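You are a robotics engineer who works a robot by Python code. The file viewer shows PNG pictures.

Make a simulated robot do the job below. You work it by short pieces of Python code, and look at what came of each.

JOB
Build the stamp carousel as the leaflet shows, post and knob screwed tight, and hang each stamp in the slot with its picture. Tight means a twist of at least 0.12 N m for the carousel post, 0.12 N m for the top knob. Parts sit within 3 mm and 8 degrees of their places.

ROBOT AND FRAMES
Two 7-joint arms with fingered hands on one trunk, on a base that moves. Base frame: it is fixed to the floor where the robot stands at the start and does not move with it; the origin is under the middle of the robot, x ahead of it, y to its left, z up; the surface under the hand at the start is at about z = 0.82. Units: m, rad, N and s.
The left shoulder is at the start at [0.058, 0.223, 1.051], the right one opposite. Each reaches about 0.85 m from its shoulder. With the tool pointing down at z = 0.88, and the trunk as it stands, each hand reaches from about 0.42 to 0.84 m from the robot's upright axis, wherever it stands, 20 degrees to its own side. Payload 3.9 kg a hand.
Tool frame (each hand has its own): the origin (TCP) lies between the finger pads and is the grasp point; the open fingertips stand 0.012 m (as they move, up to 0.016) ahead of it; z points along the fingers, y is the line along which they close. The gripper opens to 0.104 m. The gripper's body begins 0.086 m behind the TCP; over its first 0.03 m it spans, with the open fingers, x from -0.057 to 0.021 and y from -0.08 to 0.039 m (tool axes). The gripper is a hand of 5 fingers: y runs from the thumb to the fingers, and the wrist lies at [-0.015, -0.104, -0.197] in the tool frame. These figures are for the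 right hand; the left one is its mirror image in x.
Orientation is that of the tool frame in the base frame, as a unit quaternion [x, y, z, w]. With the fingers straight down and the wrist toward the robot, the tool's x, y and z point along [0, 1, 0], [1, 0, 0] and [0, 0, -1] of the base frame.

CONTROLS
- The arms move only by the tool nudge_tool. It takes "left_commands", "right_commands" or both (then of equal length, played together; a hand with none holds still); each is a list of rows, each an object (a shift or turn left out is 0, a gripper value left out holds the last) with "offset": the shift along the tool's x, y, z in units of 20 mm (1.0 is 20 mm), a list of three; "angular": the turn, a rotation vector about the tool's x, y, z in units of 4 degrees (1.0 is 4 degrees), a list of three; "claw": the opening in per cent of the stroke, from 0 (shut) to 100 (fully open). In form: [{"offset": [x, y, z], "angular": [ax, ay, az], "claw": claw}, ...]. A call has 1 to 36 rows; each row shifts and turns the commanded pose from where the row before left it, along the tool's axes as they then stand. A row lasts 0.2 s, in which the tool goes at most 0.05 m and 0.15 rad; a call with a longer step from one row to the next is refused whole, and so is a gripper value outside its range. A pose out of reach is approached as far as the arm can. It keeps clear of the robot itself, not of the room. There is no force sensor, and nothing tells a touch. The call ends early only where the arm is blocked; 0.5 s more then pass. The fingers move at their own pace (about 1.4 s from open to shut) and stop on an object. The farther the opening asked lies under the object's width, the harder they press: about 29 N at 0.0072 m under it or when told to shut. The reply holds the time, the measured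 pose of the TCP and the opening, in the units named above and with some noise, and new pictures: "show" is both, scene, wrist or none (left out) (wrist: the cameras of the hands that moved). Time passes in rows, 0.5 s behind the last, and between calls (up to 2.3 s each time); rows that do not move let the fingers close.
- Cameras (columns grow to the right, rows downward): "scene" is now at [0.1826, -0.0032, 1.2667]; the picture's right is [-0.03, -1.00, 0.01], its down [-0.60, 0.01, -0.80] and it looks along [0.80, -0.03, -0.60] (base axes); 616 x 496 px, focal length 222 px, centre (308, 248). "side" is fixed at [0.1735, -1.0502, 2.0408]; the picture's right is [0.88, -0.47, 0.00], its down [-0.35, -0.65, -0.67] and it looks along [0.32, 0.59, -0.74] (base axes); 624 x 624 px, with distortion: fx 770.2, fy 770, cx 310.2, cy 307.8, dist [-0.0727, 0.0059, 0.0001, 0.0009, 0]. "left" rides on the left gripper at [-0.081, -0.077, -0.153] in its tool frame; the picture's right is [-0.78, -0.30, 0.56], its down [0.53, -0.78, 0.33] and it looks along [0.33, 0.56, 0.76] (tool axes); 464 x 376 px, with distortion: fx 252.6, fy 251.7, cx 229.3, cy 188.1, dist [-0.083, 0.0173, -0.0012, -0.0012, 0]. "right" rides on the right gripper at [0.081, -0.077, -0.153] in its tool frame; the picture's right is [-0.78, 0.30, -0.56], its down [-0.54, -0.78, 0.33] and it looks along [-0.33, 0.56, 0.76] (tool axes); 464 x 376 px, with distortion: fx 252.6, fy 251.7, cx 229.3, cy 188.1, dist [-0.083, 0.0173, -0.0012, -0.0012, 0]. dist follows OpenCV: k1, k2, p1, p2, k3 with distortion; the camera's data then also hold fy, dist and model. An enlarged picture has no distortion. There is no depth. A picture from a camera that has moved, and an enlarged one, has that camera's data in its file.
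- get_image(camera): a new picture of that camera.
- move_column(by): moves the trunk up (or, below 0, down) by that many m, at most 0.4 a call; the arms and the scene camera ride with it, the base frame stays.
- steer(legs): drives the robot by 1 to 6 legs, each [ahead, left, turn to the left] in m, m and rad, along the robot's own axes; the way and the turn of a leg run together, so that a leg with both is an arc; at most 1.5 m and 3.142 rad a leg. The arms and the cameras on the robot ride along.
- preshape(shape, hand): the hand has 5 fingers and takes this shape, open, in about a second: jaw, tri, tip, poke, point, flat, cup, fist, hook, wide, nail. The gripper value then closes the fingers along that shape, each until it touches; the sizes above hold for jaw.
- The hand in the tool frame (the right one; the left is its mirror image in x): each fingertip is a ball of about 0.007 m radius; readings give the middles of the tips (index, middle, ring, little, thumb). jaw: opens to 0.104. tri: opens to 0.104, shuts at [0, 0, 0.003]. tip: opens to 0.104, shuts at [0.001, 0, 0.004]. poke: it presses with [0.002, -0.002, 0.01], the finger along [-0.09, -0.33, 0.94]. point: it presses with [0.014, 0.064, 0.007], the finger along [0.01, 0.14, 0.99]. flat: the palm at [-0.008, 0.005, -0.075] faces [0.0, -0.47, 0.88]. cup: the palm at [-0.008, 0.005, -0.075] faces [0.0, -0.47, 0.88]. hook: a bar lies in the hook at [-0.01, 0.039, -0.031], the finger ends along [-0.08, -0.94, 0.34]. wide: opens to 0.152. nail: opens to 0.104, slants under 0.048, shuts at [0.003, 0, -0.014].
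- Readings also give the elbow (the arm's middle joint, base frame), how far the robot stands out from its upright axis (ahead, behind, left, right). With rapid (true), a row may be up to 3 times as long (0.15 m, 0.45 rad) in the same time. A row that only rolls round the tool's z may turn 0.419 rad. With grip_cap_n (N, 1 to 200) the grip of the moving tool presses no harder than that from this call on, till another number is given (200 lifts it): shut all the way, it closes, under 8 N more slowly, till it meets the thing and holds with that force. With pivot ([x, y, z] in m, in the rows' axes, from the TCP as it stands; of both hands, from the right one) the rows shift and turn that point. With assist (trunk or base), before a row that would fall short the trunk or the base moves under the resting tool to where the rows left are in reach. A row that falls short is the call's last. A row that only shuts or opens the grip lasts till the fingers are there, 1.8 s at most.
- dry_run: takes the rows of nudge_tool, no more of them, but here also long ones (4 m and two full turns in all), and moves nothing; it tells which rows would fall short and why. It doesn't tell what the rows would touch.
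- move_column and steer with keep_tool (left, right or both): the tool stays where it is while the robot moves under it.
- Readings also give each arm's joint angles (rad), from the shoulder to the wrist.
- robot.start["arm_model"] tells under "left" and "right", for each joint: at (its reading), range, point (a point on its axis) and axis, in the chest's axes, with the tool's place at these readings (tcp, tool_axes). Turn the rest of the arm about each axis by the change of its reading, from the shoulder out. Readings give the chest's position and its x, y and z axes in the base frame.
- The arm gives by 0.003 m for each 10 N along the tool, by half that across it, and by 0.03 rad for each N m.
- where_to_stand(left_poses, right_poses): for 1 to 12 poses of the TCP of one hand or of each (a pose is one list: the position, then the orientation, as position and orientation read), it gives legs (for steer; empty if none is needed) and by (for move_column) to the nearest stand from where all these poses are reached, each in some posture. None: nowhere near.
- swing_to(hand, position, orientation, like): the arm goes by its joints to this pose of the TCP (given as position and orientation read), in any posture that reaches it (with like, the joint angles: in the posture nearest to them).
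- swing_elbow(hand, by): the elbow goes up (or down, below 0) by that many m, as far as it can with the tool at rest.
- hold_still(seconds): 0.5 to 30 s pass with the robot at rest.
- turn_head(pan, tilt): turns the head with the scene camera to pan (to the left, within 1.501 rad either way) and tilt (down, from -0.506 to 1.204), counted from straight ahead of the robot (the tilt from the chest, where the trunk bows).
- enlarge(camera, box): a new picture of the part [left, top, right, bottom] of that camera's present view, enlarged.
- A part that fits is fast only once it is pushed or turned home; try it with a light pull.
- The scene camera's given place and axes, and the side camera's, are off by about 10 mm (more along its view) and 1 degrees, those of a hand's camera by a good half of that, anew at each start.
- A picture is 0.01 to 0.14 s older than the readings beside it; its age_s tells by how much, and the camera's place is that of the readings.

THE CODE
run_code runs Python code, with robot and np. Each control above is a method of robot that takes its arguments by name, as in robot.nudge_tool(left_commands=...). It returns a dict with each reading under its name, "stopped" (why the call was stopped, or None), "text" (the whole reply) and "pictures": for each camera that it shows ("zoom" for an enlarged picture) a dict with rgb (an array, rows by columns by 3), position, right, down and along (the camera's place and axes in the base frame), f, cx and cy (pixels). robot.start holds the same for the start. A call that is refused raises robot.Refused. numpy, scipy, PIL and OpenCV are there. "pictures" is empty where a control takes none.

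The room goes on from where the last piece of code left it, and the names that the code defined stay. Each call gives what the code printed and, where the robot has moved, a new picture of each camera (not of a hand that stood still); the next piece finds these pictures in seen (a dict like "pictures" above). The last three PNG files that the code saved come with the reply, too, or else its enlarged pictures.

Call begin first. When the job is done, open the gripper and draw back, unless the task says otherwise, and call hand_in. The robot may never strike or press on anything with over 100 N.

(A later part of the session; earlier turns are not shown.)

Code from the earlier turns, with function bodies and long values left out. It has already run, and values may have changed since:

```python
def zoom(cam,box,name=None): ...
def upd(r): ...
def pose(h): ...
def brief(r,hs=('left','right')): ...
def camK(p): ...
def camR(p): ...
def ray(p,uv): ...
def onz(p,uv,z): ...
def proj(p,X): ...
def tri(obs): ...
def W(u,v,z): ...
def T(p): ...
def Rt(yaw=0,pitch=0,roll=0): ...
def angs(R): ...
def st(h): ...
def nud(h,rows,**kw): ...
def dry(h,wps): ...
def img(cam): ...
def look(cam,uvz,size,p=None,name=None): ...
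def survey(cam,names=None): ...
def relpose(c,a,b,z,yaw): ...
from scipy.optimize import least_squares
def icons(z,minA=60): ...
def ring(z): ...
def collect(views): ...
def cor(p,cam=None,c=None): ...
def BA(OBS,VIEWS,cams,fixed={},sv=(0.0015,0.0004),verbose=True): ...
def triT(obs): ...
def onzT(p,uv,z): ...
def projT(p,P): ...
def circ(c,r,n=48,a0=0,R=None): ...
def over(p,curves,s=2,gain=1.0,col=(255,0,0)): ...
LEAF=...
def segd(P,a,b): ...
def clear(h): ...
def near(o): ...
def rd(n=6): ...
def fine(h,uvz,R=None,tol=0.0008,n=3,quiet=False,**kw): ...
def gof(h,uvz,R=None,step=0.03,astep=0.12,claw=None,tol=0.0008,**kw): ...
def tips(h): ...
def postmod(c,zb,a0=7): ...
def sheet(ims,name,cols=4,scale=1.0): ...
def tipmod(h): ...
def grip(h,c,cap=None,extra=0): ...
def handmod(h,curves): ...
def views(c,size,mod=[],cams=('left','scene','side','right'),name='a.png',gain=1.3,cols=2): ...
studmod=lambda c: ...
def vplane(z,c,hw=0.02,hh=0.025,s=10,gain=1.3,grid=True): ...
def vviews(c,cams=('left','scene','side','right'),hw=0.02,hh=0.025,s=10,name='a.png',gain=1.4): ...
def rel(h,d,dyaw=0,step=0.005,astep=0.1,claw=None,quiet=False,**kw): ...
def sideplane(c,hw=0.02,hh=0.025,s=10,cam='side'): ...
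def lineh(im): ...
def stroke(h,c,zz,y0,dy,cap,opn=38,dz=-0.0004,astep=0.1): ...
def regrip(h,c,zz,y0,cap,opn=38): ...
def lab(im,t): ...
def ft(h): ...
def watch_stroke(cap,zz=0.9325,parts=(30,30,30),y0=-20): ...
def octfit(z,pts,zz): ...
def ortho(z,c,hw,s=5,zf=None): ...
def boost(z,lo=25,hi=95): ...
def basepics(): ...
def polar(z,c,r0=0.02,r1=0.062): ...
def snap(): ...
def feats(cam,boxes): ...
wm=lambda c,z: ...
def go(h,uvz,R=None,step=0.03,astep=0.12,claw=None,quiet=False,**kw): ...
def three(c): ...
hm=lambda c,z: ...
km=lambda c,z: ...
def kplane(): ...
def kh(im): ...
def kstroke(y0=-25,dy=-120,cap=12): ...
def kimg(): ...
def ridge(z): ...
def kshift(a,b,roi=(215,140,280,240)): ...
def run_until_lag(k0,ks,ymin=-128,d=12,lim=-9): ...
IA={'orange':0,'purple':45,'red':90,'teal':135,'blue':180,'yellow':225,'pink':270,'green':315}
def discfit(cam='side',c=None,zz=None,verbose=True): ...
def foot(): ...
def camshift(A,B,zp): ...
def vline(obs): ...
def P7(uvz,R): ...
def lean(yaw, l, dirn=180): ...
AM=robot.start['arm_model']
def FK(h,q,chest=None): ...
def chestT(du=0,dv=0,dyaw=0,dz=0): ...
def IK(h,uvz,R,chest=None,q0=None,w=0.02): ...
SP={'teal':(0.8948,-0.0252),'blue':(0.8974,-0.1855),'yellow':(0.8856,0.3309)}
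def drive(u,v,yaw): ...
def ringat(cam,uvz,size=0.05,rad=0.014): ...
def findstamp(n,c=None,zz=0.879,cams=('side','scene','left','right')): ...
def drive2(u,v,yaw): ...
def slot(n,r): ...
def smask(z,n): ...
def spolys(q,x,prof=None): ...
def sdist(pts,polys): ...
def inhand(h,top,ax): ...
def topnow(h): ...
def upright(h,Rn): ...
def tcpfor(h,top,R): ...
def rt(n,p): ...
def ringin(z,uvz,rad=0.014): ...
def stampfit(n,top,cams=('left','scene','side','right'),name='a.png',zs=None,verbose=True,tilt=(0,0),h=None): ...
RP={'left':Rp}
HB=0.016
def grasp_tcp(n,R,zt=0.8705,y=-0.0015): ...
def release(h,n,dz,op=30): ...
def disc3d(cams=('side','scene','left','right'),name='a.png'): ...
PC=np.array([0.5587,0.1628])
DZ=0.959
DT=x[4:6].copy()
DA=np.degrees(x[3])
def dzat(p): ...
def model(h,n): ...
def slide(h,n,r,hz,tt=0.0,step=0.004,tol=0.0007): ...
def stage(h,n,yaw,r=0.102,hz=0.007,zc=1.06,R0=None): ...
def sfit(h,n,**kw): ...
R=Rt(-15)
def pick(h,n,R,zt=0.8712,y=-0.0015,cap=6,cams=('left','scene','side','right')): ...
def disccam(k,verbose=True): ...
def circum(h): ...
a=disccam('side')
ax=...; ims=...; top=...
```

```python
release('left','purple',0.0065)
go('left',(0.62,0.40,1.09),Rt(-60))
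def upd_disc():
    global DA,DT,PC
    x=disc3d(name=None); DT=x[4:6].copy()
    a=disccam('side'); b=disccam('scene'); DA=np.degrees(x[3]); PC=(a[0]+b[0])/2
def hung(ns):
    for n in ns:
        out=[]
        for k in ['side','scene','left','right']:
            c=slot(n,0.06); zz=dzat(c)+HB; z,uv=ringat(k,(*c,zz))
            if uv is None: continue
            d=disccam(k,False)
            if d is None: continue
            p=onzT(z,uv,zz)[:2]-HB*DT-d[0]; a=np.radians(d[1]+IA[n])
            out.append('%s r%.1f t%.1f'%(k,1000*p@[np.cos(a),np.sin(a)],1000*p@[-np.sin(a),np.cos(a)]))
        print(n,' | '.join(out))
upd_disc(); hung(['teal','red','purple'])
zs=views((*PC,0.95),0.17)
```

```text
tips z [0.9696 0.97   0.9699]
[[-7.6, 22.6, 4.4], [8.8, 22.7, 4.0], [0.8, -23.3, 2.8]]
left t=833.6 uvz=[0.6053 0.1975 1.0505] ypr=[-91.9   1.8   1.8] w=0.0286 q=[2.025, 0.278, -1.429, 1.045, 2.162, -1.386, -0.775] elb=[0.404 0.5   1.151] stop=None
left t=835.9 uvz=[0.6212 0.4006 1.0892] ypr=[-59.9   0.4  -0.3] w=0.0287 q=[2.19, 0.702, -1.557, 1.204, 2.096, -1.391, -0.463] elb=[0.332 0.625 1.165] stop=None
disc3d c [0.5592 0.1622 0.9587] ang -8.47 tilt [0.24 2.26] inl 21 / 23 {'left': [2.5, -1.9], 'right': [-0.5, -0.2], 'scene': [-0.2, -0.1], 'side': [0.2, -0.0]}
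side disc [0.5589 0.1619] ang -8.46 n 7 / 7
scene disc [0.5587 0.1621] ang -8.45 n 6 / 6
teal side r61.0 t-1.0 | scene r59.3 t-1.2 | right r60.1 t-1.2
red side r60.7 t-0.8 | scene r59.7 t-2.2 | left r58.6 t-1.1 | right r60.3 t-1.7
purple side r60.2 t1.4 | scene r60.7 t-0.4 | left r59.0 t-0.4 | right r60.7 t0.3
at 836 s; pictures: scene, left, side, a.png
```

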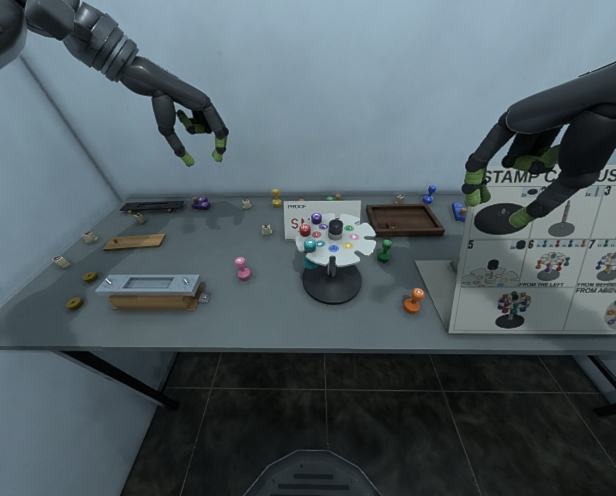

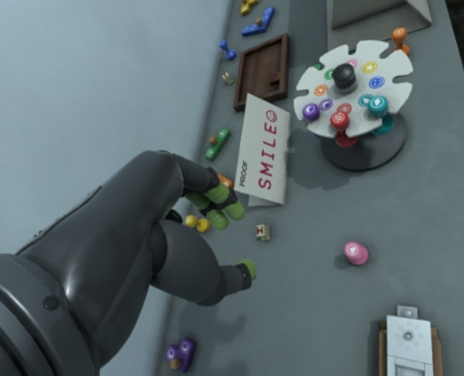

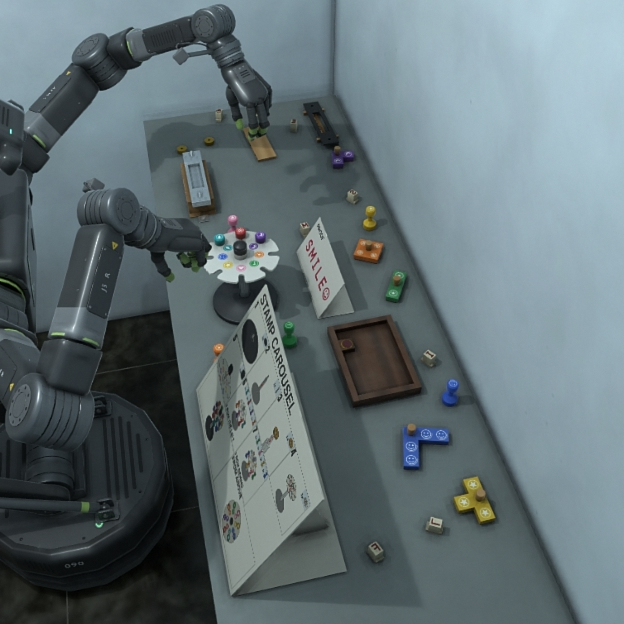

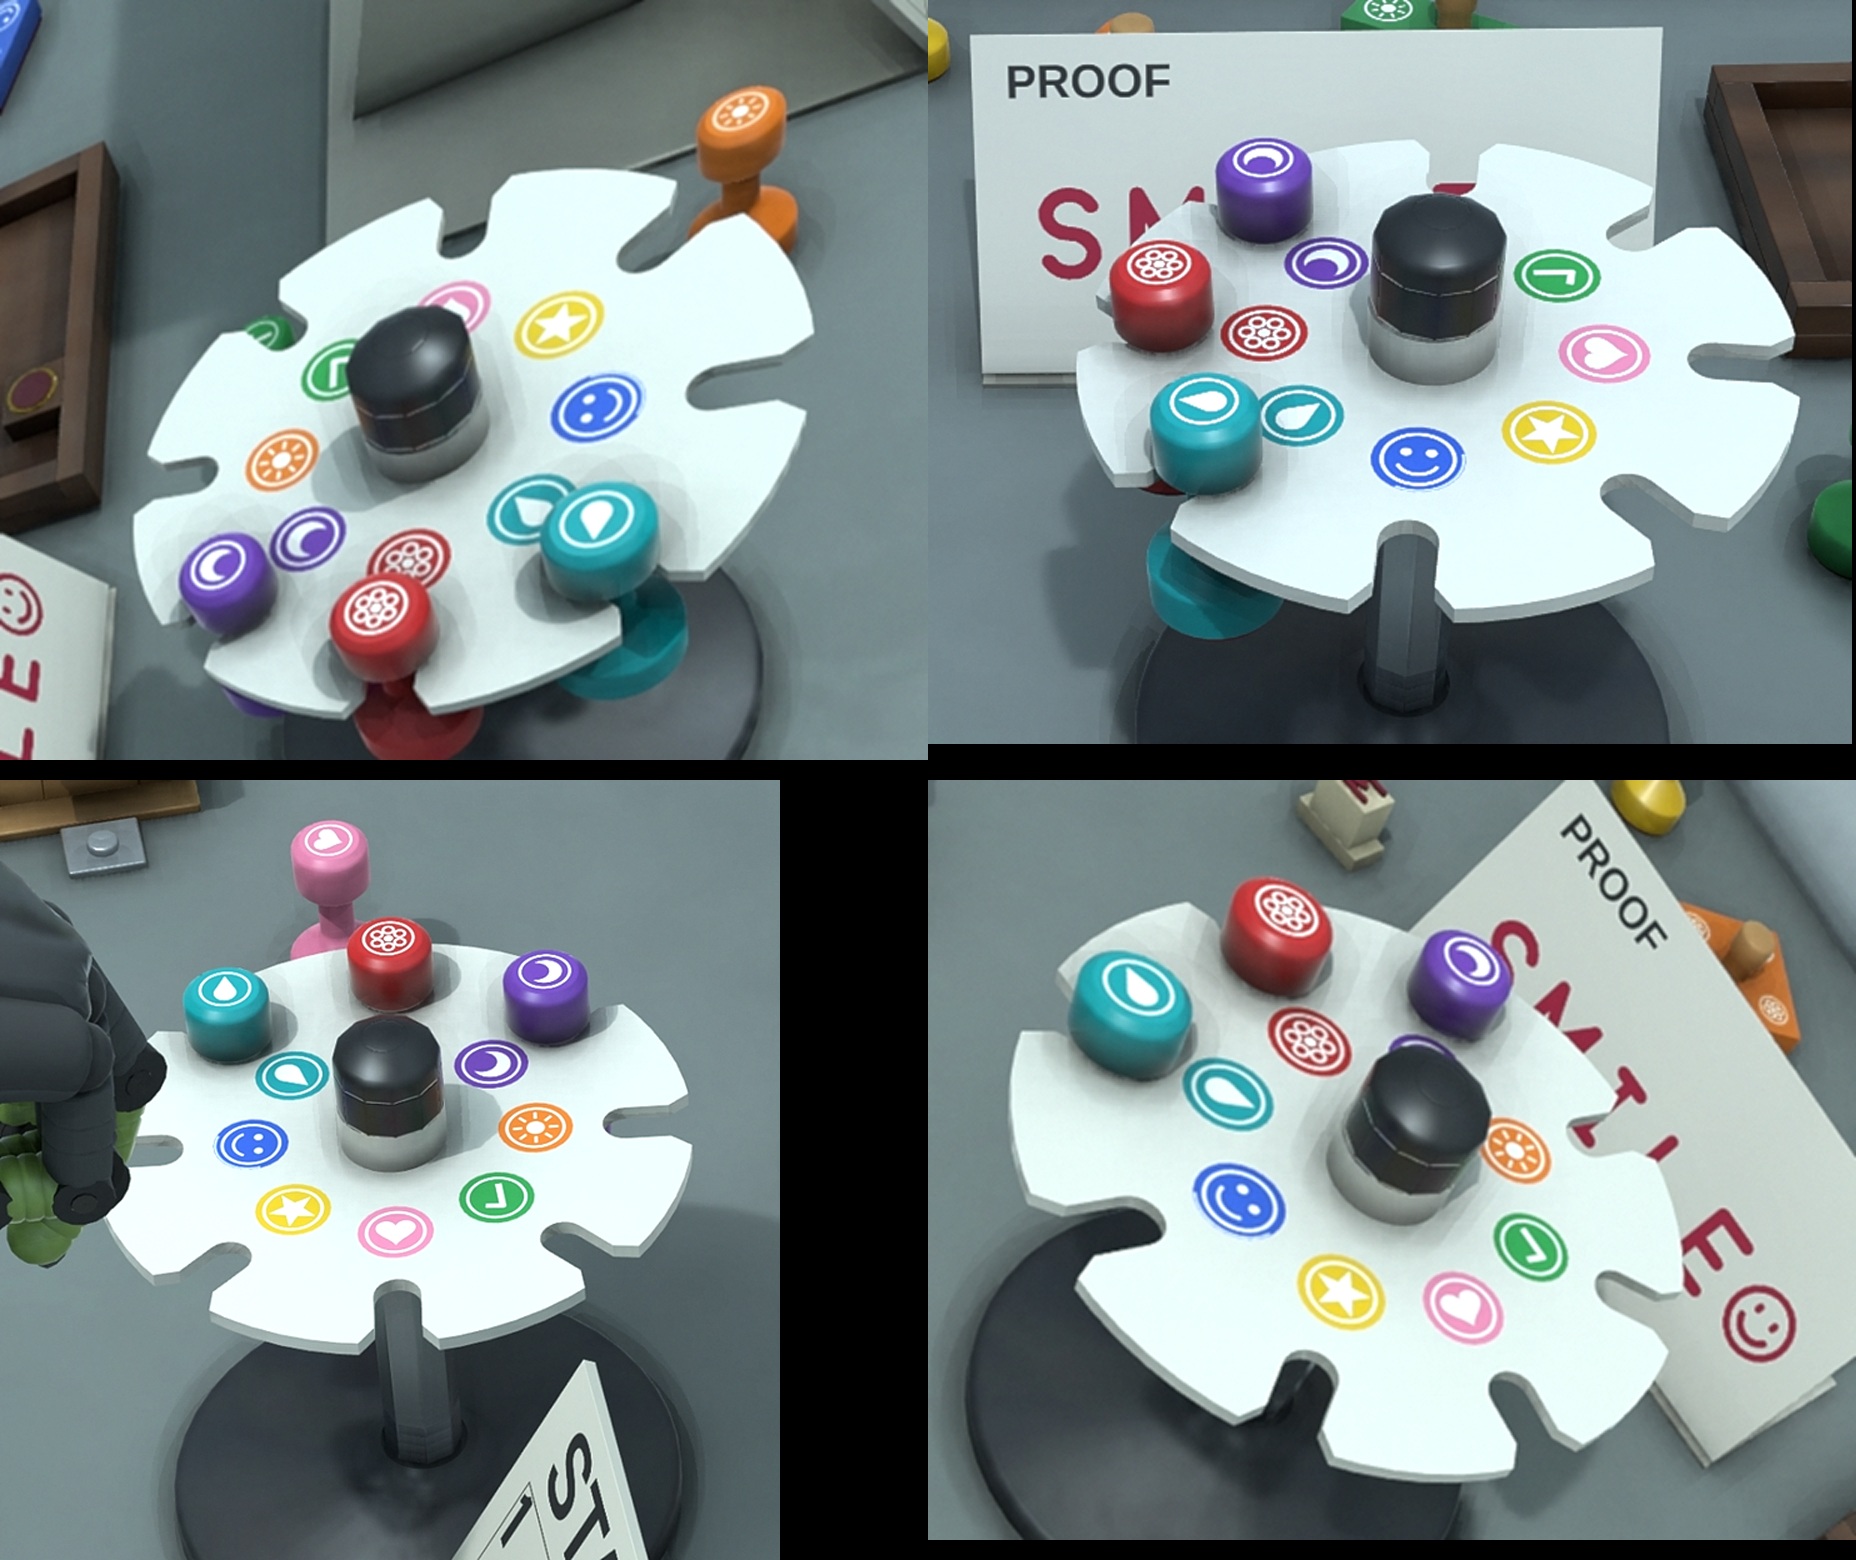

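```python
from scipy.spatial import cKDTree
print(LEAF.shape,LEAF.min(0),LEAF.max(0))
def handsph(h,op=0.04,shape='tri'):
    o=op/2+0.008; sp=[]
    def ch(P,rs,n=4):
        P=np.array(P)
        for i in range(len(P)-1):
            for s in np.linspace(0,1,n): sp.append([*(P[i]*(1-s)+P[i+1]*s),rs[i]*(1-s)+rs[i+1]*s])
    xs=[0.009,-0.009] if shape=='tri' else [0.001]
    for x in xs: ch([(x,o,0.004),(x,o+0.012,-0.009),(x+0.001,o*0.6+0.028,-0.032),(x+0.002,0.028,-0.072)],[0.007,0.009,0.009,0.012])
    if shape!='tri': ch([(-0.009,-0.004,-0.047),(-0.009,0.004,-0.03),(-0.008,0.03,-0.029),(-0.007,0.028,-0.072)],[0.007,0.009,0.009,0.012])
    ch([(-0.025,-0.006,-0.056),(-0.026,0.0,-0.04),(-0.027,0.028,-0.037),(-0.027,0.025,-0.075)],[0.007,0.009,0.009,0.012])
    ch([(-0.037,-0.007,-0.062),(-0.04,-0.003,-0.047),(-0.044,0.022,-0.045),(-0.045,0.02,-0.08)],[0.007,0.009,0.009,0.012])
    ch([(0,-o,0.003),(0,-o-0.011,-0.012),(0,-o*0.6-0.028,-0.04),(0.002,-0.045,-0.072)],[0.007,0.010,0.012,0.02])
    for x in [-0.038,-0.018,0.002]: ch([(x,0.018,-0.088),(x,-0.03,-0.108),(x,-0.055,-0.12)],[0.019,0.02,0.02])
    ch([(-0.015,-0.05,-0.125),(-0.015,-0.075,-0.16),(-0.015,-0.104,-0.197)],[0.038,0.04,0.055])
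    ch([(0.02,-0.085,-0.17),(0.085,-0.083,-0.163)],[0.012,0.012]); sp.append([0.085,-0.083,-0.163,0.028])
    sp=np.array(sp)
    if h=='left': sp[:,0]*=-1
    return sp
def stampcloud(top): return np.vstack([circ((top[0],top[1],top[2]+zz),r,16) for zz,r in [(0,0.008),(-0.004,0.011),(-0.01,0.011),(-0.016,0.011),(-0.044,0.015),(-0.056,0.015)]])
HUNG=['teal','red','purple']
def envs(skip=None):
    E={'leaf':LEAF}
    E['car']=np.vstack([circ((*PC,DZ+0.003*k),r,90) for r in np.arange(0.02,0.081,0.01) for k in (0,-2)]+[circ((*PC,z),0.0135,16) for z in (0.97,0.98,0.9875)])
    E['st']=np.vstack([stampcloud((*slot(n,0.06),DZ+HB)) for n in HUNG]+[stampcloud((*SP[n],0.879)) for n in SP if n not in HUNG and n!=skip])
    E['sign']=np.array([[0.70+0.05*s,v,0.82+0.11*s] for s in np.linspace(0,1,12) for v in np.arange(0.07,0.285,0.01)])
    return {k:cKDTree(v) for k,v in E.items()}
def evalpose(h,uvz,R,E,chest=None,op=0.04,shape='tri',q0=None):
    q,e,ea,pts=IK(h,np.array(uvz),R,chest,q0); sp=handsph(h,op,shape); P=np.array(uvz)+T(R.apply(sp[:,:3])); r=sp[:,3]
    arm=np.vstack([np.linspace(pts[5],pts[3],10),np.linspace(pts[3],pts[1],8)]); P=np.vstack([P,arm]); r=np.r_[r,np.linspace(0.045,0.06,10),[0.06]*8]
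    d={k:(t.query(P)[0]-r).min() for k,t in E.items()}; d['wall']=(0.952-P[:,0]-r).min()
    rg=np.array(AM[h]['range']); m=np.minimum(q-rg[:,0],rg[:,1]-q).min()
    return 'ik %.3f m%.2f '%(e+0.1*ea,m)+' '.join('%s %.0f'%(k,1000*v) for k,v in d.items() if v<0.08)
for n in ['orange','green']:
    E=envs(n)
    for h,yaws in [('left',[10,-10,-30,-60,-90,-120]),('right',[-80,-50,-20,0,20,50])]:
        for y in yaws:
            print(n,h,y,evalpose(h,(*SP[n],0.875),Rt(y),E))
```

```text
(1200, 3) [ 0.415 -0.48   0.82 ] [ 0.62  -0.045  1.095]
orange left 10 ik 0.000 m0.05 leaf 27 car 38
orange left -10 ik 0.000 m0.16 leaf 21 car 38
orange left -30 ik 0.000 m0.27 leaf 12 car 42
orange left -60 ik 0.000 m0.37 leaf 2 car 32
orange left -90 ik 0.000 m0.36 leaf -3 car 24 st 62
orange left -120 ik 0.000 m0.24 leaf -6 car 28 st 44
orange right -80 ik 0.000 m0.14 leaf -1 car 43
orange right -50 ik 0.000 m0.17 leaf -1 car 51
orange right -20 ik 0.000 m0.17 leaf -5 car 69
orange right 0 ik 0.000 m0.16 leaf -11 car 66
orange right 20 ik 0.000 m0.21 leaf -7 car 60
orange right 50 ik 0.000 m0.36 leaf -7 car 55
green left 10 ik 0.000 m0.05 leaf -12 car 17 st 70 sign 55
green left -10 ik 0.000 m0.16 leaf -15 car 14 st 75 sign 60
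green left -30 ik 0.000 m0.25 leaf 19 car 9 st 62 sign 63
green left -60 ik 0.000 m0.29 leaf 34 car 8 st 54 sign 66
green left -90 ik 0.000 m0.13 leaf 19 car 13 st 41 sign 74
green left -120 ik 0.033 m0.05 leaf 20 car 30 st 38 sign 67
green right -80 ik 0.000 m0.19 leaf 24 car 8 st 62
green right -50 ik 0.000 m0.35 leaf 16 car 9 st 55
green right -20 ik 0.000 m0.61 leaf 20 car 22 st 60 sign 65
green right 0 ik 0.000 m0.72 leaf 10 car 36 sign 57
green right 20 ik 0.000 m0.76 leaf -23 car 52 sign 56
green right 50 ik 0.000 m0.95 leaf -45 car 41 sign 57
at 836 s; pictures: none, as the robot has not moved
```

```python
E=envs('orange')
for h,yaws in [('left',[-115,-125,-135]),('right',[30,42,55])]:
    for y in yaws:
        for r_ in (0.108,0.06): print('orange',h,y,r_,evalpose(h,(*slot('orange',r_),0.974),Rt(y),E,op=0.03))
for y,l,d in [(-10,0,90),(-10,8,90),(-15,8,90)]: print('pick L',y,l,evalpose('left',(*SP['orange'],0.875),lean(y,l,d),E))
for y,l,d in [(0,15,90),(0,20,90),(-20,20,70),(10,20,100)]: print('pick R',y,l,evalpose('right',(*SP['orange'],0.875),lean(y,l,d),E))
for z_ in (0.93,0.98,1.03,1.08): print(z_,evalpose('left',(*SP['orange'],z_),Rt(-10),E))
```

```text
orange left -115 0.108 ik 0.025 m0.09 car 11 st 56 sign 78
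orange left -115 0.06 ik 0.000 m0.33 car 4 st 12
orange left -125 0.108 ik 0.037 m0.09 car 9 st 58 sign 75
orange left -125 0.06 ik 0.004 m0.09 car 4 st 16
orange left -135 0.108 ik 0.049 m0.09 car 7 st 53 sign 72
orange left -135 0.06 ik 0.016 m0.09 car 4 st 21
orange right 30 0.108 ik 0.000 m0.88 leaf 51 car 10 st 55 sign 64
orange right 30 0.06 ik 0.000 m0.89 leaf 76 car 5 st 19
orange right 42 0.108 ik 0.000 m0.89 leaf 37 car 12 st 58 sign 65
orange right 42 0.06 ik 0.000 m0.94 leaf 62 car 4 st 14
orange right 55 0.108 ik 0.000 m0.87 leaf 22 car 16 st 52 sign 68
orange right 55 0.06 ik 0.000 m0.91 leaf 45 car 4 st 8
pick L -10 0 ik 0.000 m0.16 leaf 21 car 38
pick L -10 8 ik 0.000 m0.25 leaf 31 car 27
pick L -15 8 ik 0.000 m0.28 leaf 29 car 28
pick R 0 15 ik 0.000 m0.18 leaf 10 car 49
pick R 0 20 ik 0.000 m0.19 leaf 14 car 43
pick R -20 20 ik 0.000 m0.20 leaf 9 car 21 st 56
pick R 10 20 ik 0.000 m0.15 leaf 15 car 43
0.93 ik 0.000 m0.16 leaf 19 car 44
0.98 ik 0.000 m0.16 leaf 19 car 74
1.03 ik 0.000 m0.15 leaf 28
1.08 ik 0.000 m0.14 leaf 46
at 836 s; pictures: none, as the robot has not moved
```

```python
Eg=envs('green')
for du,dv in [(0.04,-0.03),(0.06,0),(0.06,-0.05),(0.03,-0.08)]:
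    c=chestT(du,dv)
    print(du,dv,'pick',evalpose('left',(*SP['orange'],0.875),Rt(-15),E,c),'| up',evalpose('left',(*SP['orange'],1.06),Rt(-15),E,c),'| stage',evalpose('left',(*slot('orange',0.108),0.974),Rt(-122),E,c),'| hi',evalpose('left',(*slot('orange',0.108),1.05),Rt(-122),E,c))
    print('    green R',evalpose('right',(*SP['green'],0.875),Rt(-15),Eg,c),'| place',evalpose('right',(*slot('green',0.108),0.974),Rt(-10),Eg,c))
```

```text
0.04 -0.03 pick ik 0.000 m0.26 leaf 20 car 39 | up ik 0.000 m0.28 leaf 37 | stage ik 0.000 m0.11 car 9 st 61 sign 74 | hi ik 0.015 m0.09 
    green R ik 0.000 m0.58 leaf 18 car 26 st 66 sign 63 | place ik 0.000 m0.54 leaf 68 car 9
0.06 0 pick ik 0.000 m0.16 leaf 20 car 39 | up ik 0.000 m0.19 leaf 37 | stage ik 0.000 m0.29 car 9 st 61 sign 74 | hi ik 0.008 m0.09 
    green R ik 0.000 m0.49 leaf 18 car 26 st 66 sign 63 | place ik 0.000 m0.52 leaf 68 car 9
0.06 -0.05 pick ik 0.000 m0.31 leaf 20 car 39 st 79 | up ik 0.000 m0.35 leaf 37 | stage ik 0.000 m0.30 car 9 st 61 sign 74 | hi ik 0.000 m0.11 
    green R ik 0.000 m0.53 leaf 13 car 26 st 66 sign 63 | place ik 0.000 m0.51 leaf 68 car 9
0.03 -0.08 pick ik 0.000 m0.42 leaf 20 car 39 | up ik 0.000 m0.43 leaf 37 | stage ik 0.000 m0.15 car 9 st 61 sign 74 | hi ik 0.013 m0.05 
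    green R ik 0.000 m0.56 leaf 15 car 26 st 66 sign 63 | place ik 0.000 m0.54 leaf 68 car 9
at 836 s; pictures: none, as the robot has not moved
```

```python
go('right',(0.36,-0.10,1.16),Rt(25,15),quiet=True)
go('right',(0.31,-0.24,1.17),Rt(30,22)); print(clear('right'))
drive2(0.11,0.158,0)
t=SP['orange']; R=lean(-15,4,90); g=grasp_tcp('orange',R)
dry('left',[((0.52,0.15,1.09),Rt(-30)),((t[0]-0.005,t[1]+0.015,1.05),R),(g,R)])
go('left',(0.52,0.15,1.09),Rt(-30),claw=38,quiet=True)
go('left',(t[0]-0.005,t[1]+0.015,1.05),R,step=0.02); print(clear('left'),clear('right'))
go('left',g+[-0.002,0.005,0.05],R,step=0.015); print(clear('left'))
findstamp('orange')
zs=views((t[0],t[1]-0.0,0.93),0.22,tipmod('left'))
```

```text
right t=840.3 uvz=[ 0.3095 -0.241   1.168 ] ypr=[29.9 22.3 -0. ] w=0.0279 q=[2.559, 1.751, -1.147, 1.813, 2.112, -1.77, -0.098] elb=[ 0.067 -0.343  1.025] stop=None
leaflet: forearm 0.404 hand 0.268 cam 0.457 | wall elbow 1.273
drive [[0.06616452033579082, -0.04756055244771238, 0.0]] None [0.1048 0.1635 0.    ] -0.09904358658455796
every row is in reach
left fingertips at the last pose, as now bent (base frame): [[0.484, -0.15, 0.87], [0.493, -0.136, 0.87], [0.476, -0.103, 0.927], [0.481, -0.092, 0.933], [0.448, -0.119, 0.87]]
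left t=847.5 uvz=[0.4787 0.0144 1.0517] ypr=[-15.2   1.3  -3.9] w=0.0369 q=[2.616, 0.024, -1.698, 1.785, 1.74, -1.185, 1.566] elb=[0.378 0.371 1.299] stop=None
leaflet: forearm 0.273 hand 0.087 cam 0.226 | wall elbow 0.559 leaflet: forearm 0.344 hand 0.214 cam 0.402 | wall elbow 1.317
left t=850.0 uvz=[0.4823 0.0064 0.9236] ypr=[-14.8   0.8  -3.9] w=0.0369 q=[2.194, -0.047, -1.674, 1.915, 1.283, -1.346, 1.815] elb=[0.459 0.351 1.189] stop=None
leaflet: forearm 0.206 hand 0.052 cam 0.157 | wall elbow 0.579
orange side [0.483  0.0006 0.879 ]
orange left [0.4844 0.0015 0.879 ]
 tri (array([0.4836, 0.0009, 0.8794]), [0.0007, 0.0007])
at 850 s; pictures: scene, right, left, side, a.png
```

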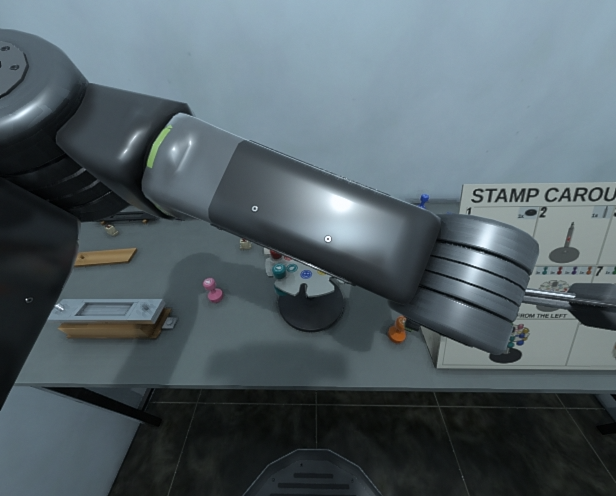

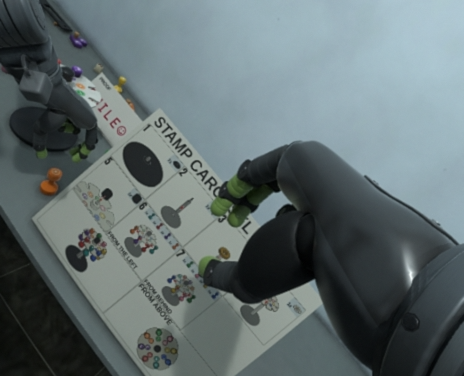

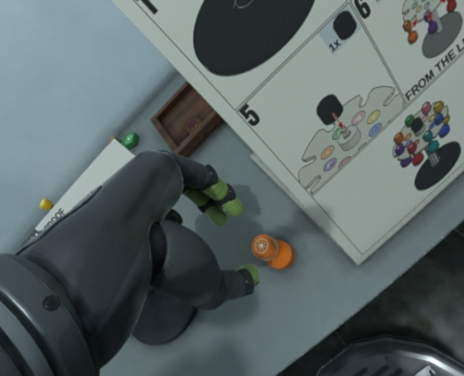

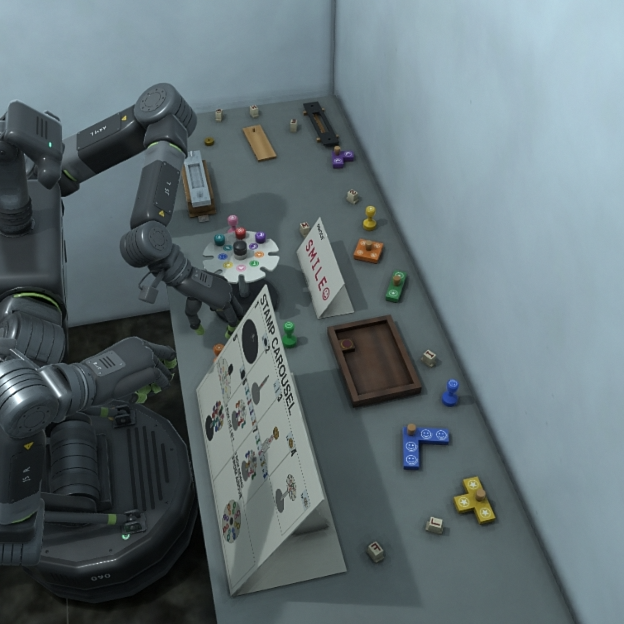

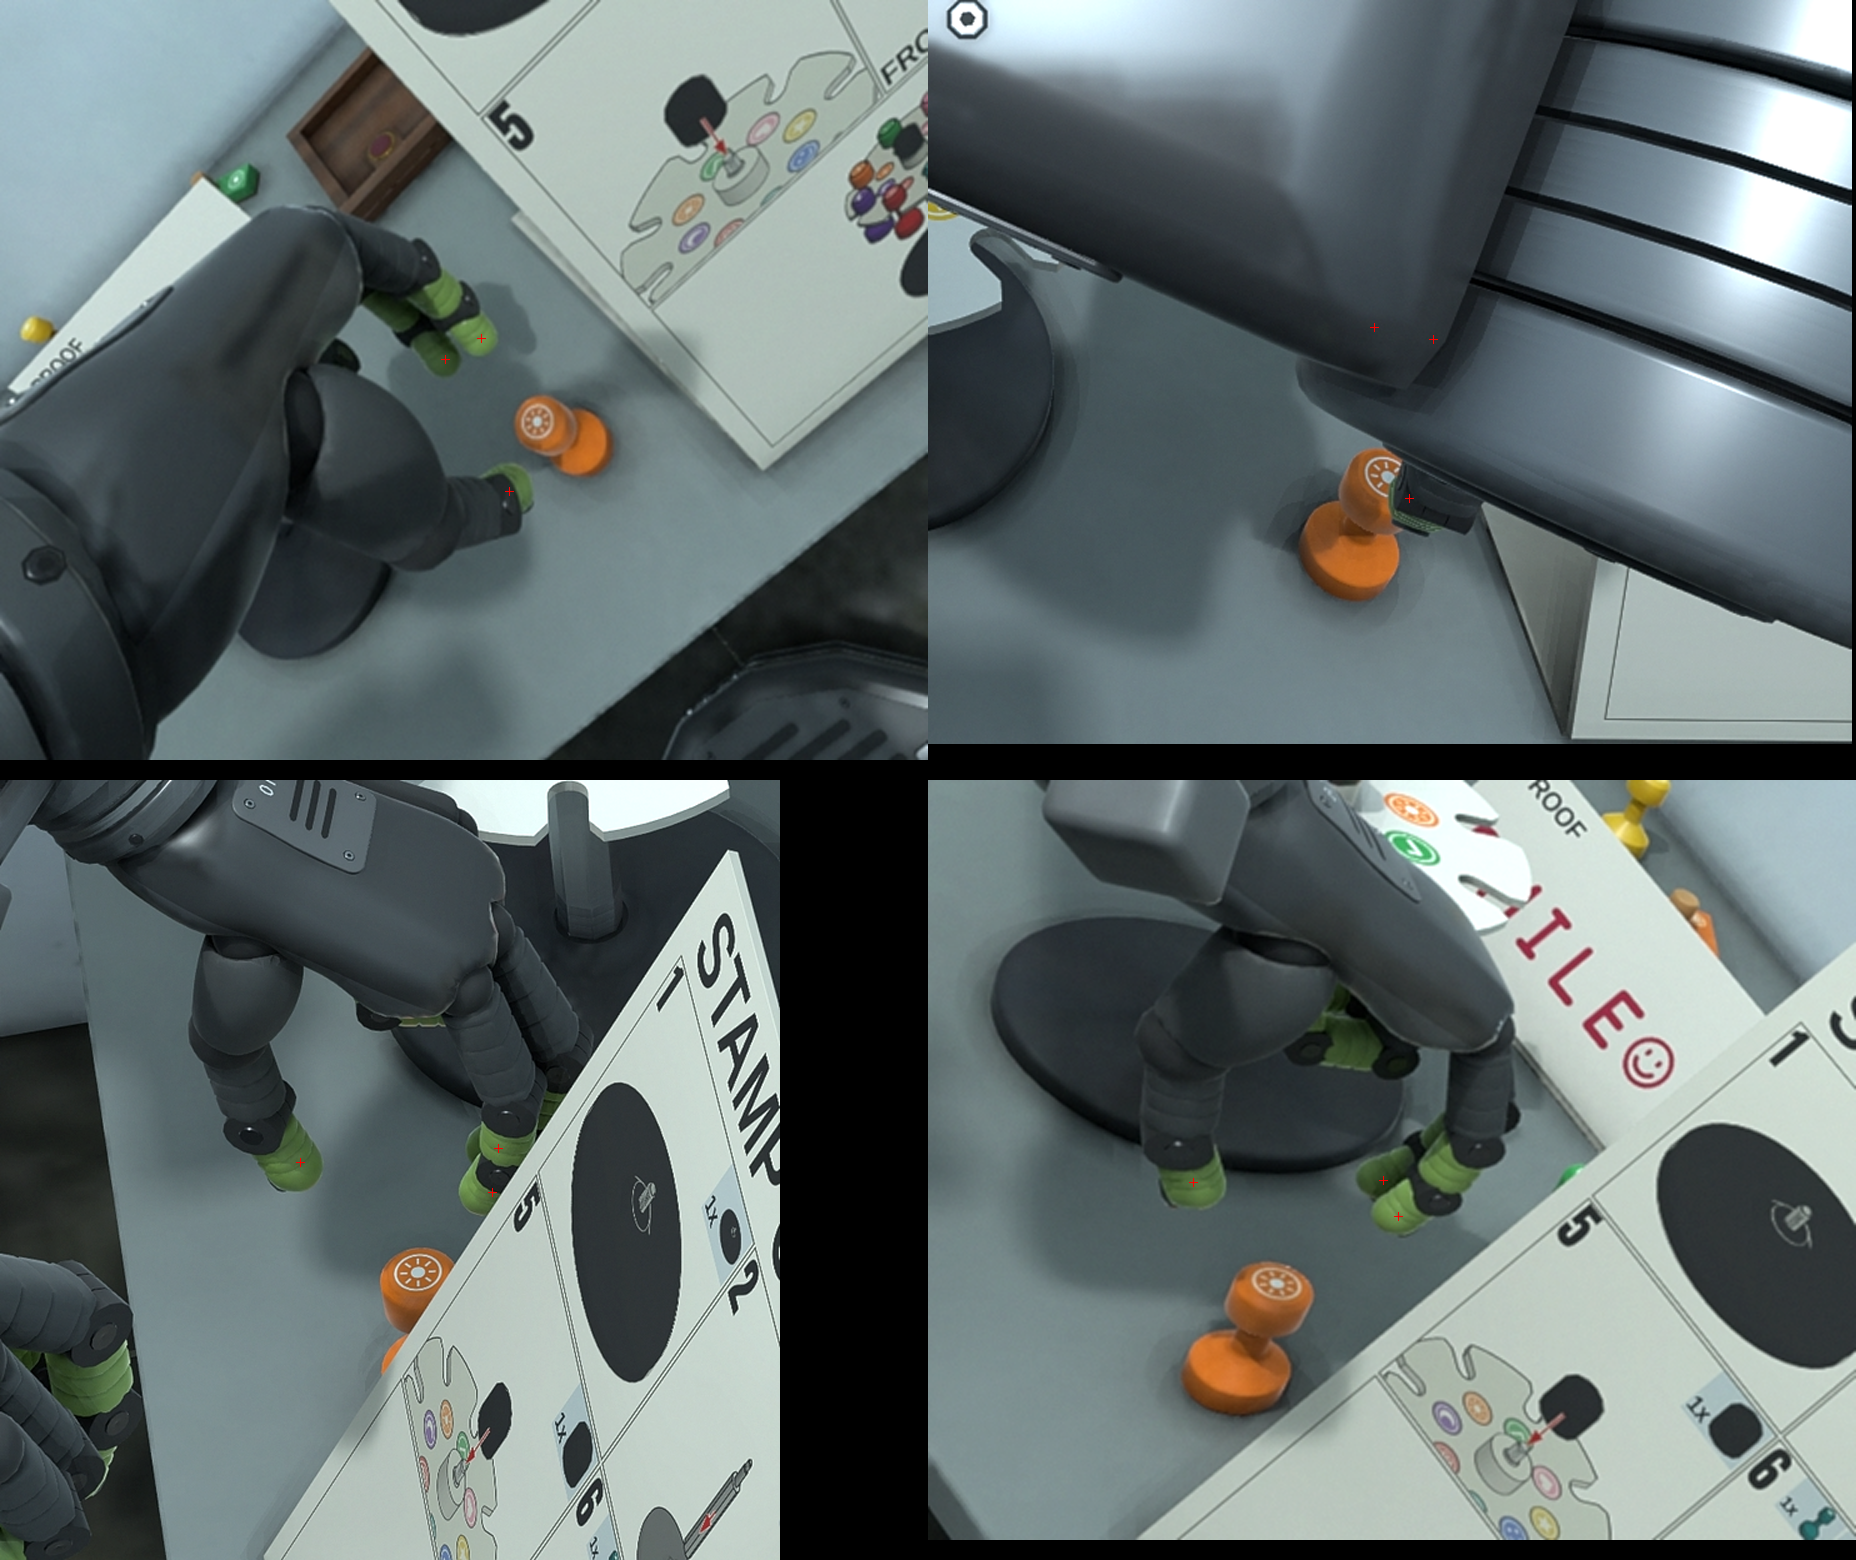

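```python
SP['orange']=(0.4841,0.0013)
pick('left','orange',R,zt=0.8705)
```

```text
left t=852.2 uvz=[0.4865 0.0018 0.8946] ypr=[-15.2   1.1  -3.8] w=0.0369 q=[2.011, -0.058, -1.641, 1.908, 1.126, -1.443, 1.791] elb=[0.476 0.346 1.134] stop=None
left t=854.6 uvz=[0.4851 0.0006 0.8747] ypr=[-14.8   1.   -3.8] w=0.0369 q=[1.874, -0.063, -1.609, 1.913, 1.018, -1.529, 1.773] elb=[0.486 0.343 1.096] stop=None
[[0.5094, -0.0146, 0.8705], [0.5139, 0.0016, 0.8703], [0.4578, 0.0083, 0.8714]]
grip left 0.0133 [[-0.0083, 0.0113, 0.0049], [0.0096, 0.0129, 0.0038], [0.0008, -0.0188, 0.0029]]
left t=857.5 uvz=[0.4861 0.0013 0.8866] ypr=[-14.8   1.   -3.8] w=0.0140 q=[1.892, -0.059, -1.581, 1.908, 1.042, -1.541, 1.756] elb=[0.486 0.346 1.101] stop=None
[[-8.3, 11.3, 4.9], [9.6, 12.9, 3.8], [-0.8, -18.3, 3.4]]
orange top [0.484  0.0009 0.8927] tilt [-0.3 -1.1] neck r,t [ -50.2 -169.9] head over disc -82.3  left 96/179(out 2) scene 41/78(out 0) side 81/157(out 1) right 111/158(out 0) rings ['left', 'side']
in hand [-1.3 -1.8 -6.1] [-0.086  0.018 -0.996]
at 858 s; pictures: scene, left, side, a.png
```

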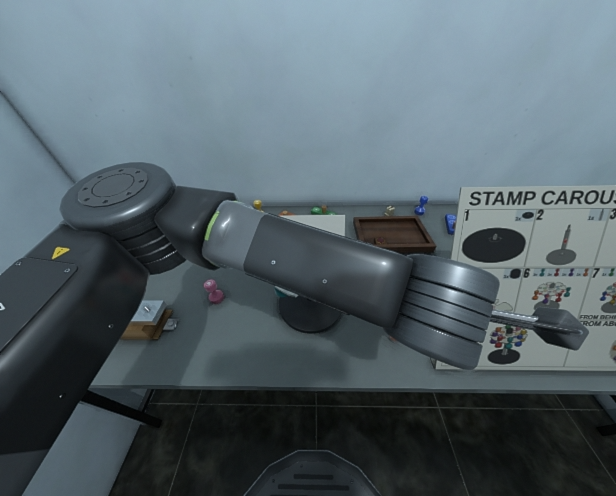

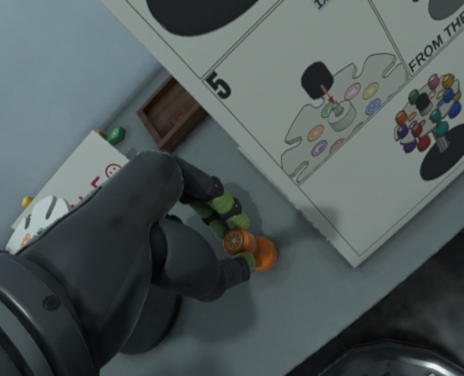

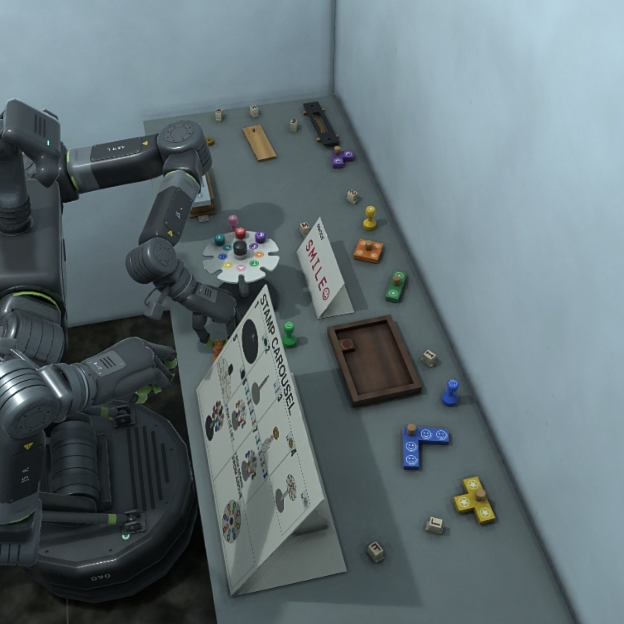

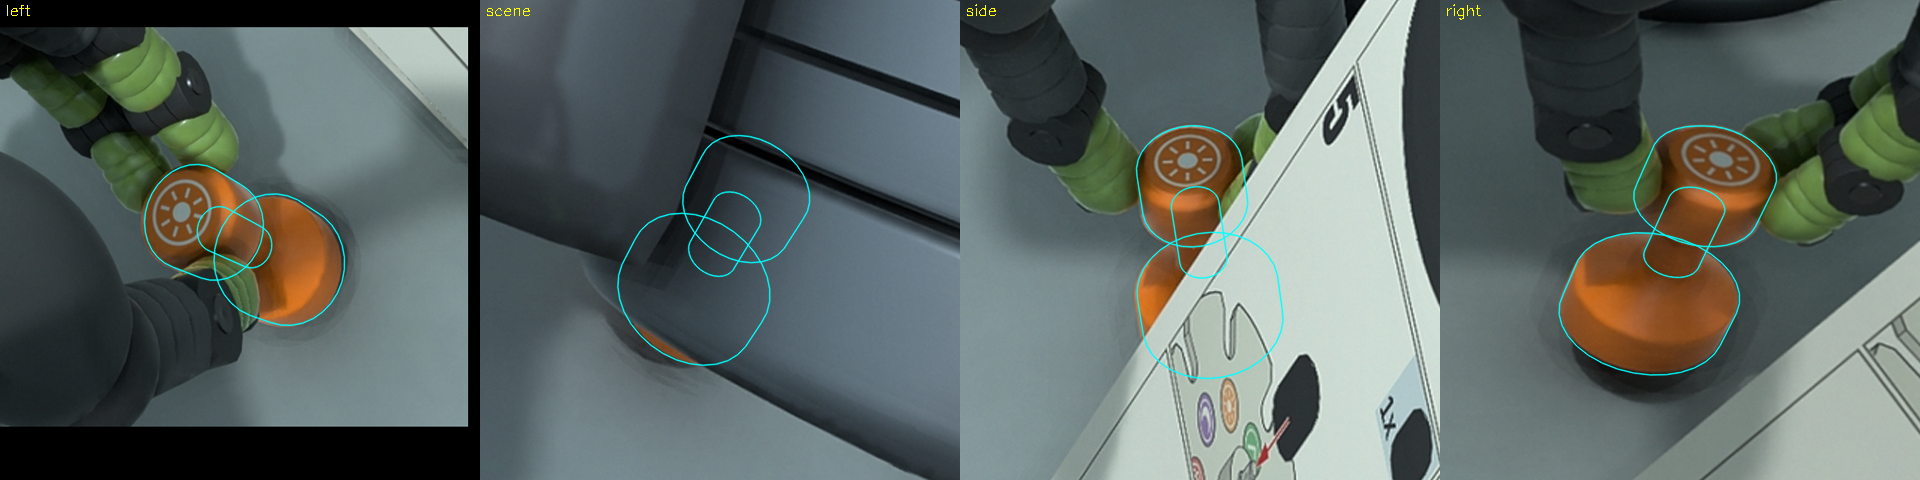

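```python
go('left',(0.482,0.008,0.93),R,step=0.012,quiet=True)
go('left',(0.478,0.02,1.065),R,step=0.02)
Rq=upright('left',Rt(-118)); print(angs(Rq))
wp=[((0.53,0.13,1.07),Rt(-55)),((*slot('orange',0.106),1.055),Rq),((*slot('orange',0.106),0.976),Rq),((*slot('orange',0.06),0.976),Rq)]
r=dry('left',wp)
if r['text'].startswith('every'):
    go('left',*wp[0],step=0.02,astep=0.1,quiet=True)
    stage('left','orange',-118,r=0.1,zc=1.055)
    top,ax,ims=sfit('left','orange'); print(circum('left'))
    for k in ['left','scene','side']: disccam(k)
```

```text
left t=861.2 uvz=[0.4774 0.0187 1.0692] ypr=[-14.8   0.8  -3.7] w=0.0137 q=[2.22, 0.007, -1.306, 1.766, 1.44, -1.646, 1.55] elb=[0.448 0.367 1.214] stop=None
[-117.9561    1.0183   -4.9327]
every row is in reach
left fingertips at the last pose, as now bent (base frame): [[0.621, -0.019, 0.97], [0.634, -0.033, 0.969], [0.662, -0.034, 1.037], [0.672, -0.042, 1.041], [0.649, -0.004, 0.971]]
leaflet: forearm 0.333 hand 0.206 cam 0.322 | wall elbow 0.612
left t=872.1 uvz=[0.6588 0.1447 0.976 ] ypr=[-118.1    0.9   -4.8] w=0.0132 q=[1.887, 0.065, -1.393, 0.698, 2.199, -1.73, -1.262] elb=[0.488 0.385 1.102] stop=None
leaflet: forearm 0.322 hand 0.200 cam 0.300 | wall elbow 0.545 [[-9.3, 13.4, 4.9], [8.8, 14.4, 4.6], [1.0, -17.3, 2.6]]
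 model r,t [101.3  -0.4] hz 6.9
orange top [0.6594 0.1453 0.9799] tilt [ 2.4 -5. ] neck r,t [100.6   0.3] head over disc 4.9  left 61/172(out 20) scene 39/171(out 5) side 62/172(out 0) right 48/161(out 7) rings ['left', 'scene']
   true hz 4.6
(array([0.6591, 0.1449]), np.float64(0.0169401220842429))
left disc [0.5616 0.1631] ang -8.57 n 4 / 4
scene disc [0.5588 0.162 ] ang -8.47 n 5 / 5
side disc [0.5589 0.1619] ang -8.50 n 7 / 7
at 872 s; pictures: scene, left, side, a.png
```

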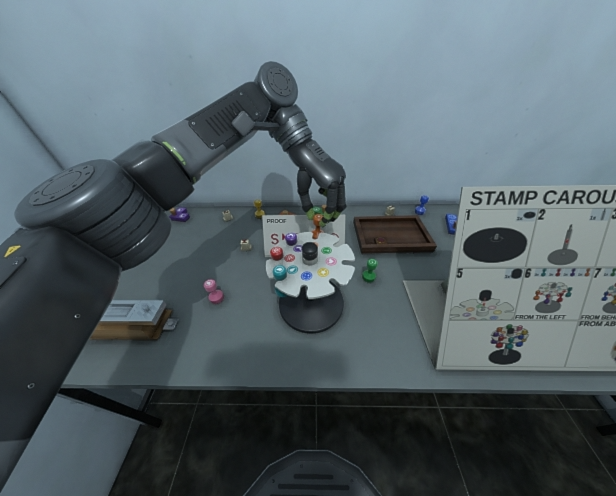

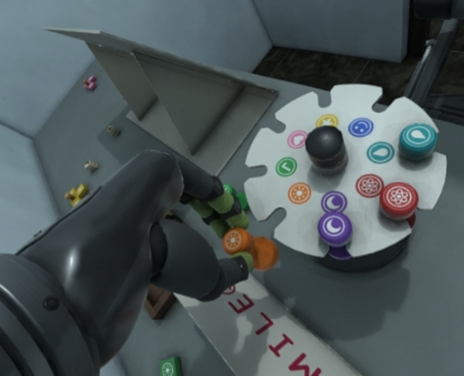

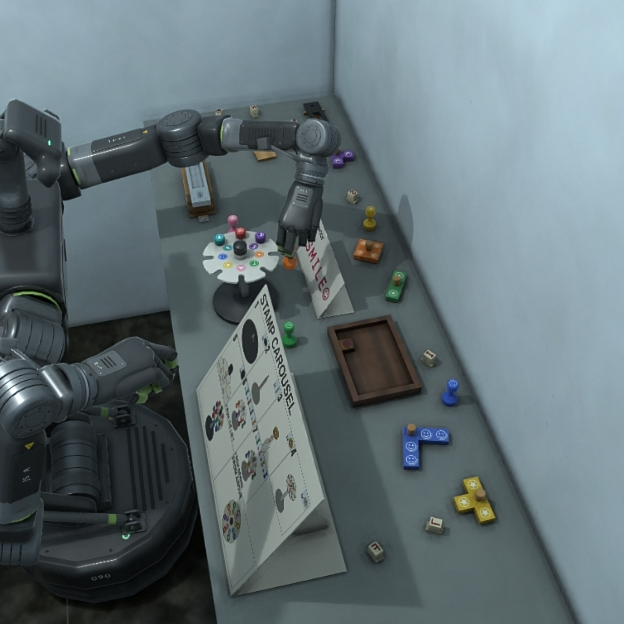

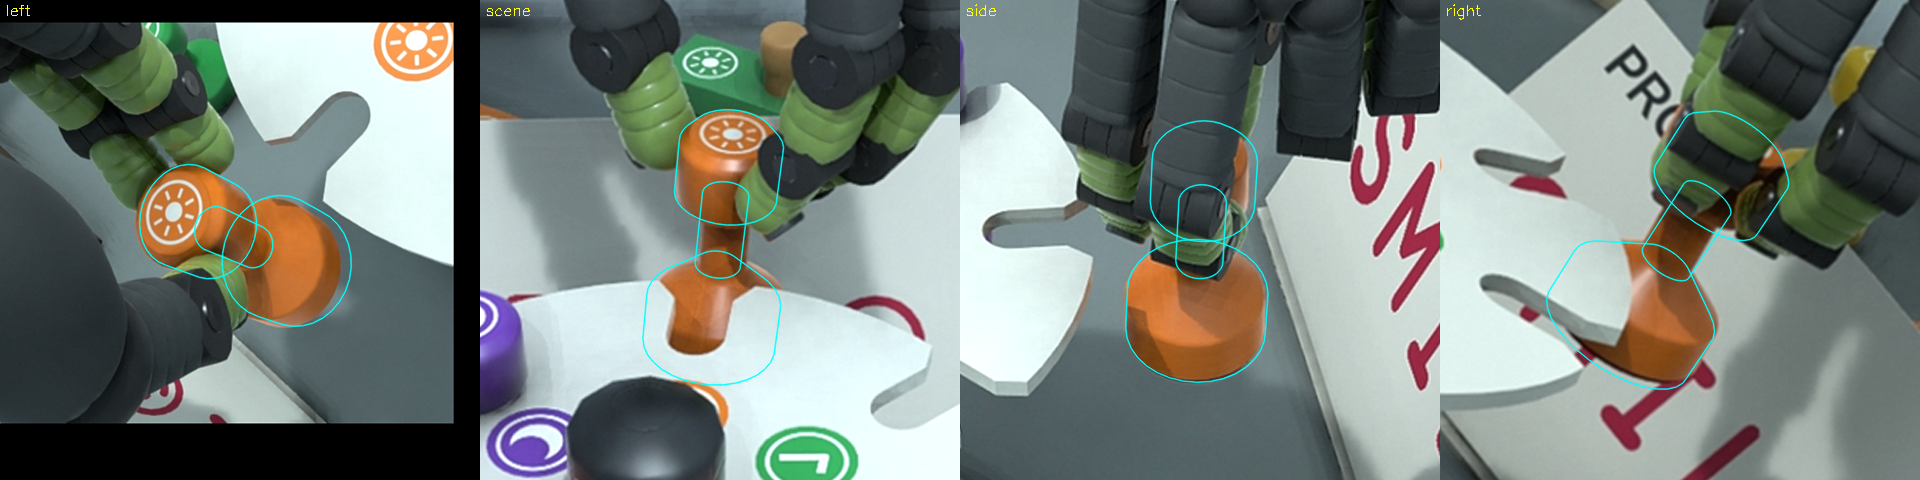

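```python
c=(*slot('orange',0.1),DZ)
z=vviews(c,hw=0.024,hh=0.04,s=9)
print(ft('left'))
```

```text
[[-9.3, 13.4, 4.9], [8.8, 14.4, 4.6], [1.0, -17.3, 2.6]]
at 872 s; pictures: a.png
```

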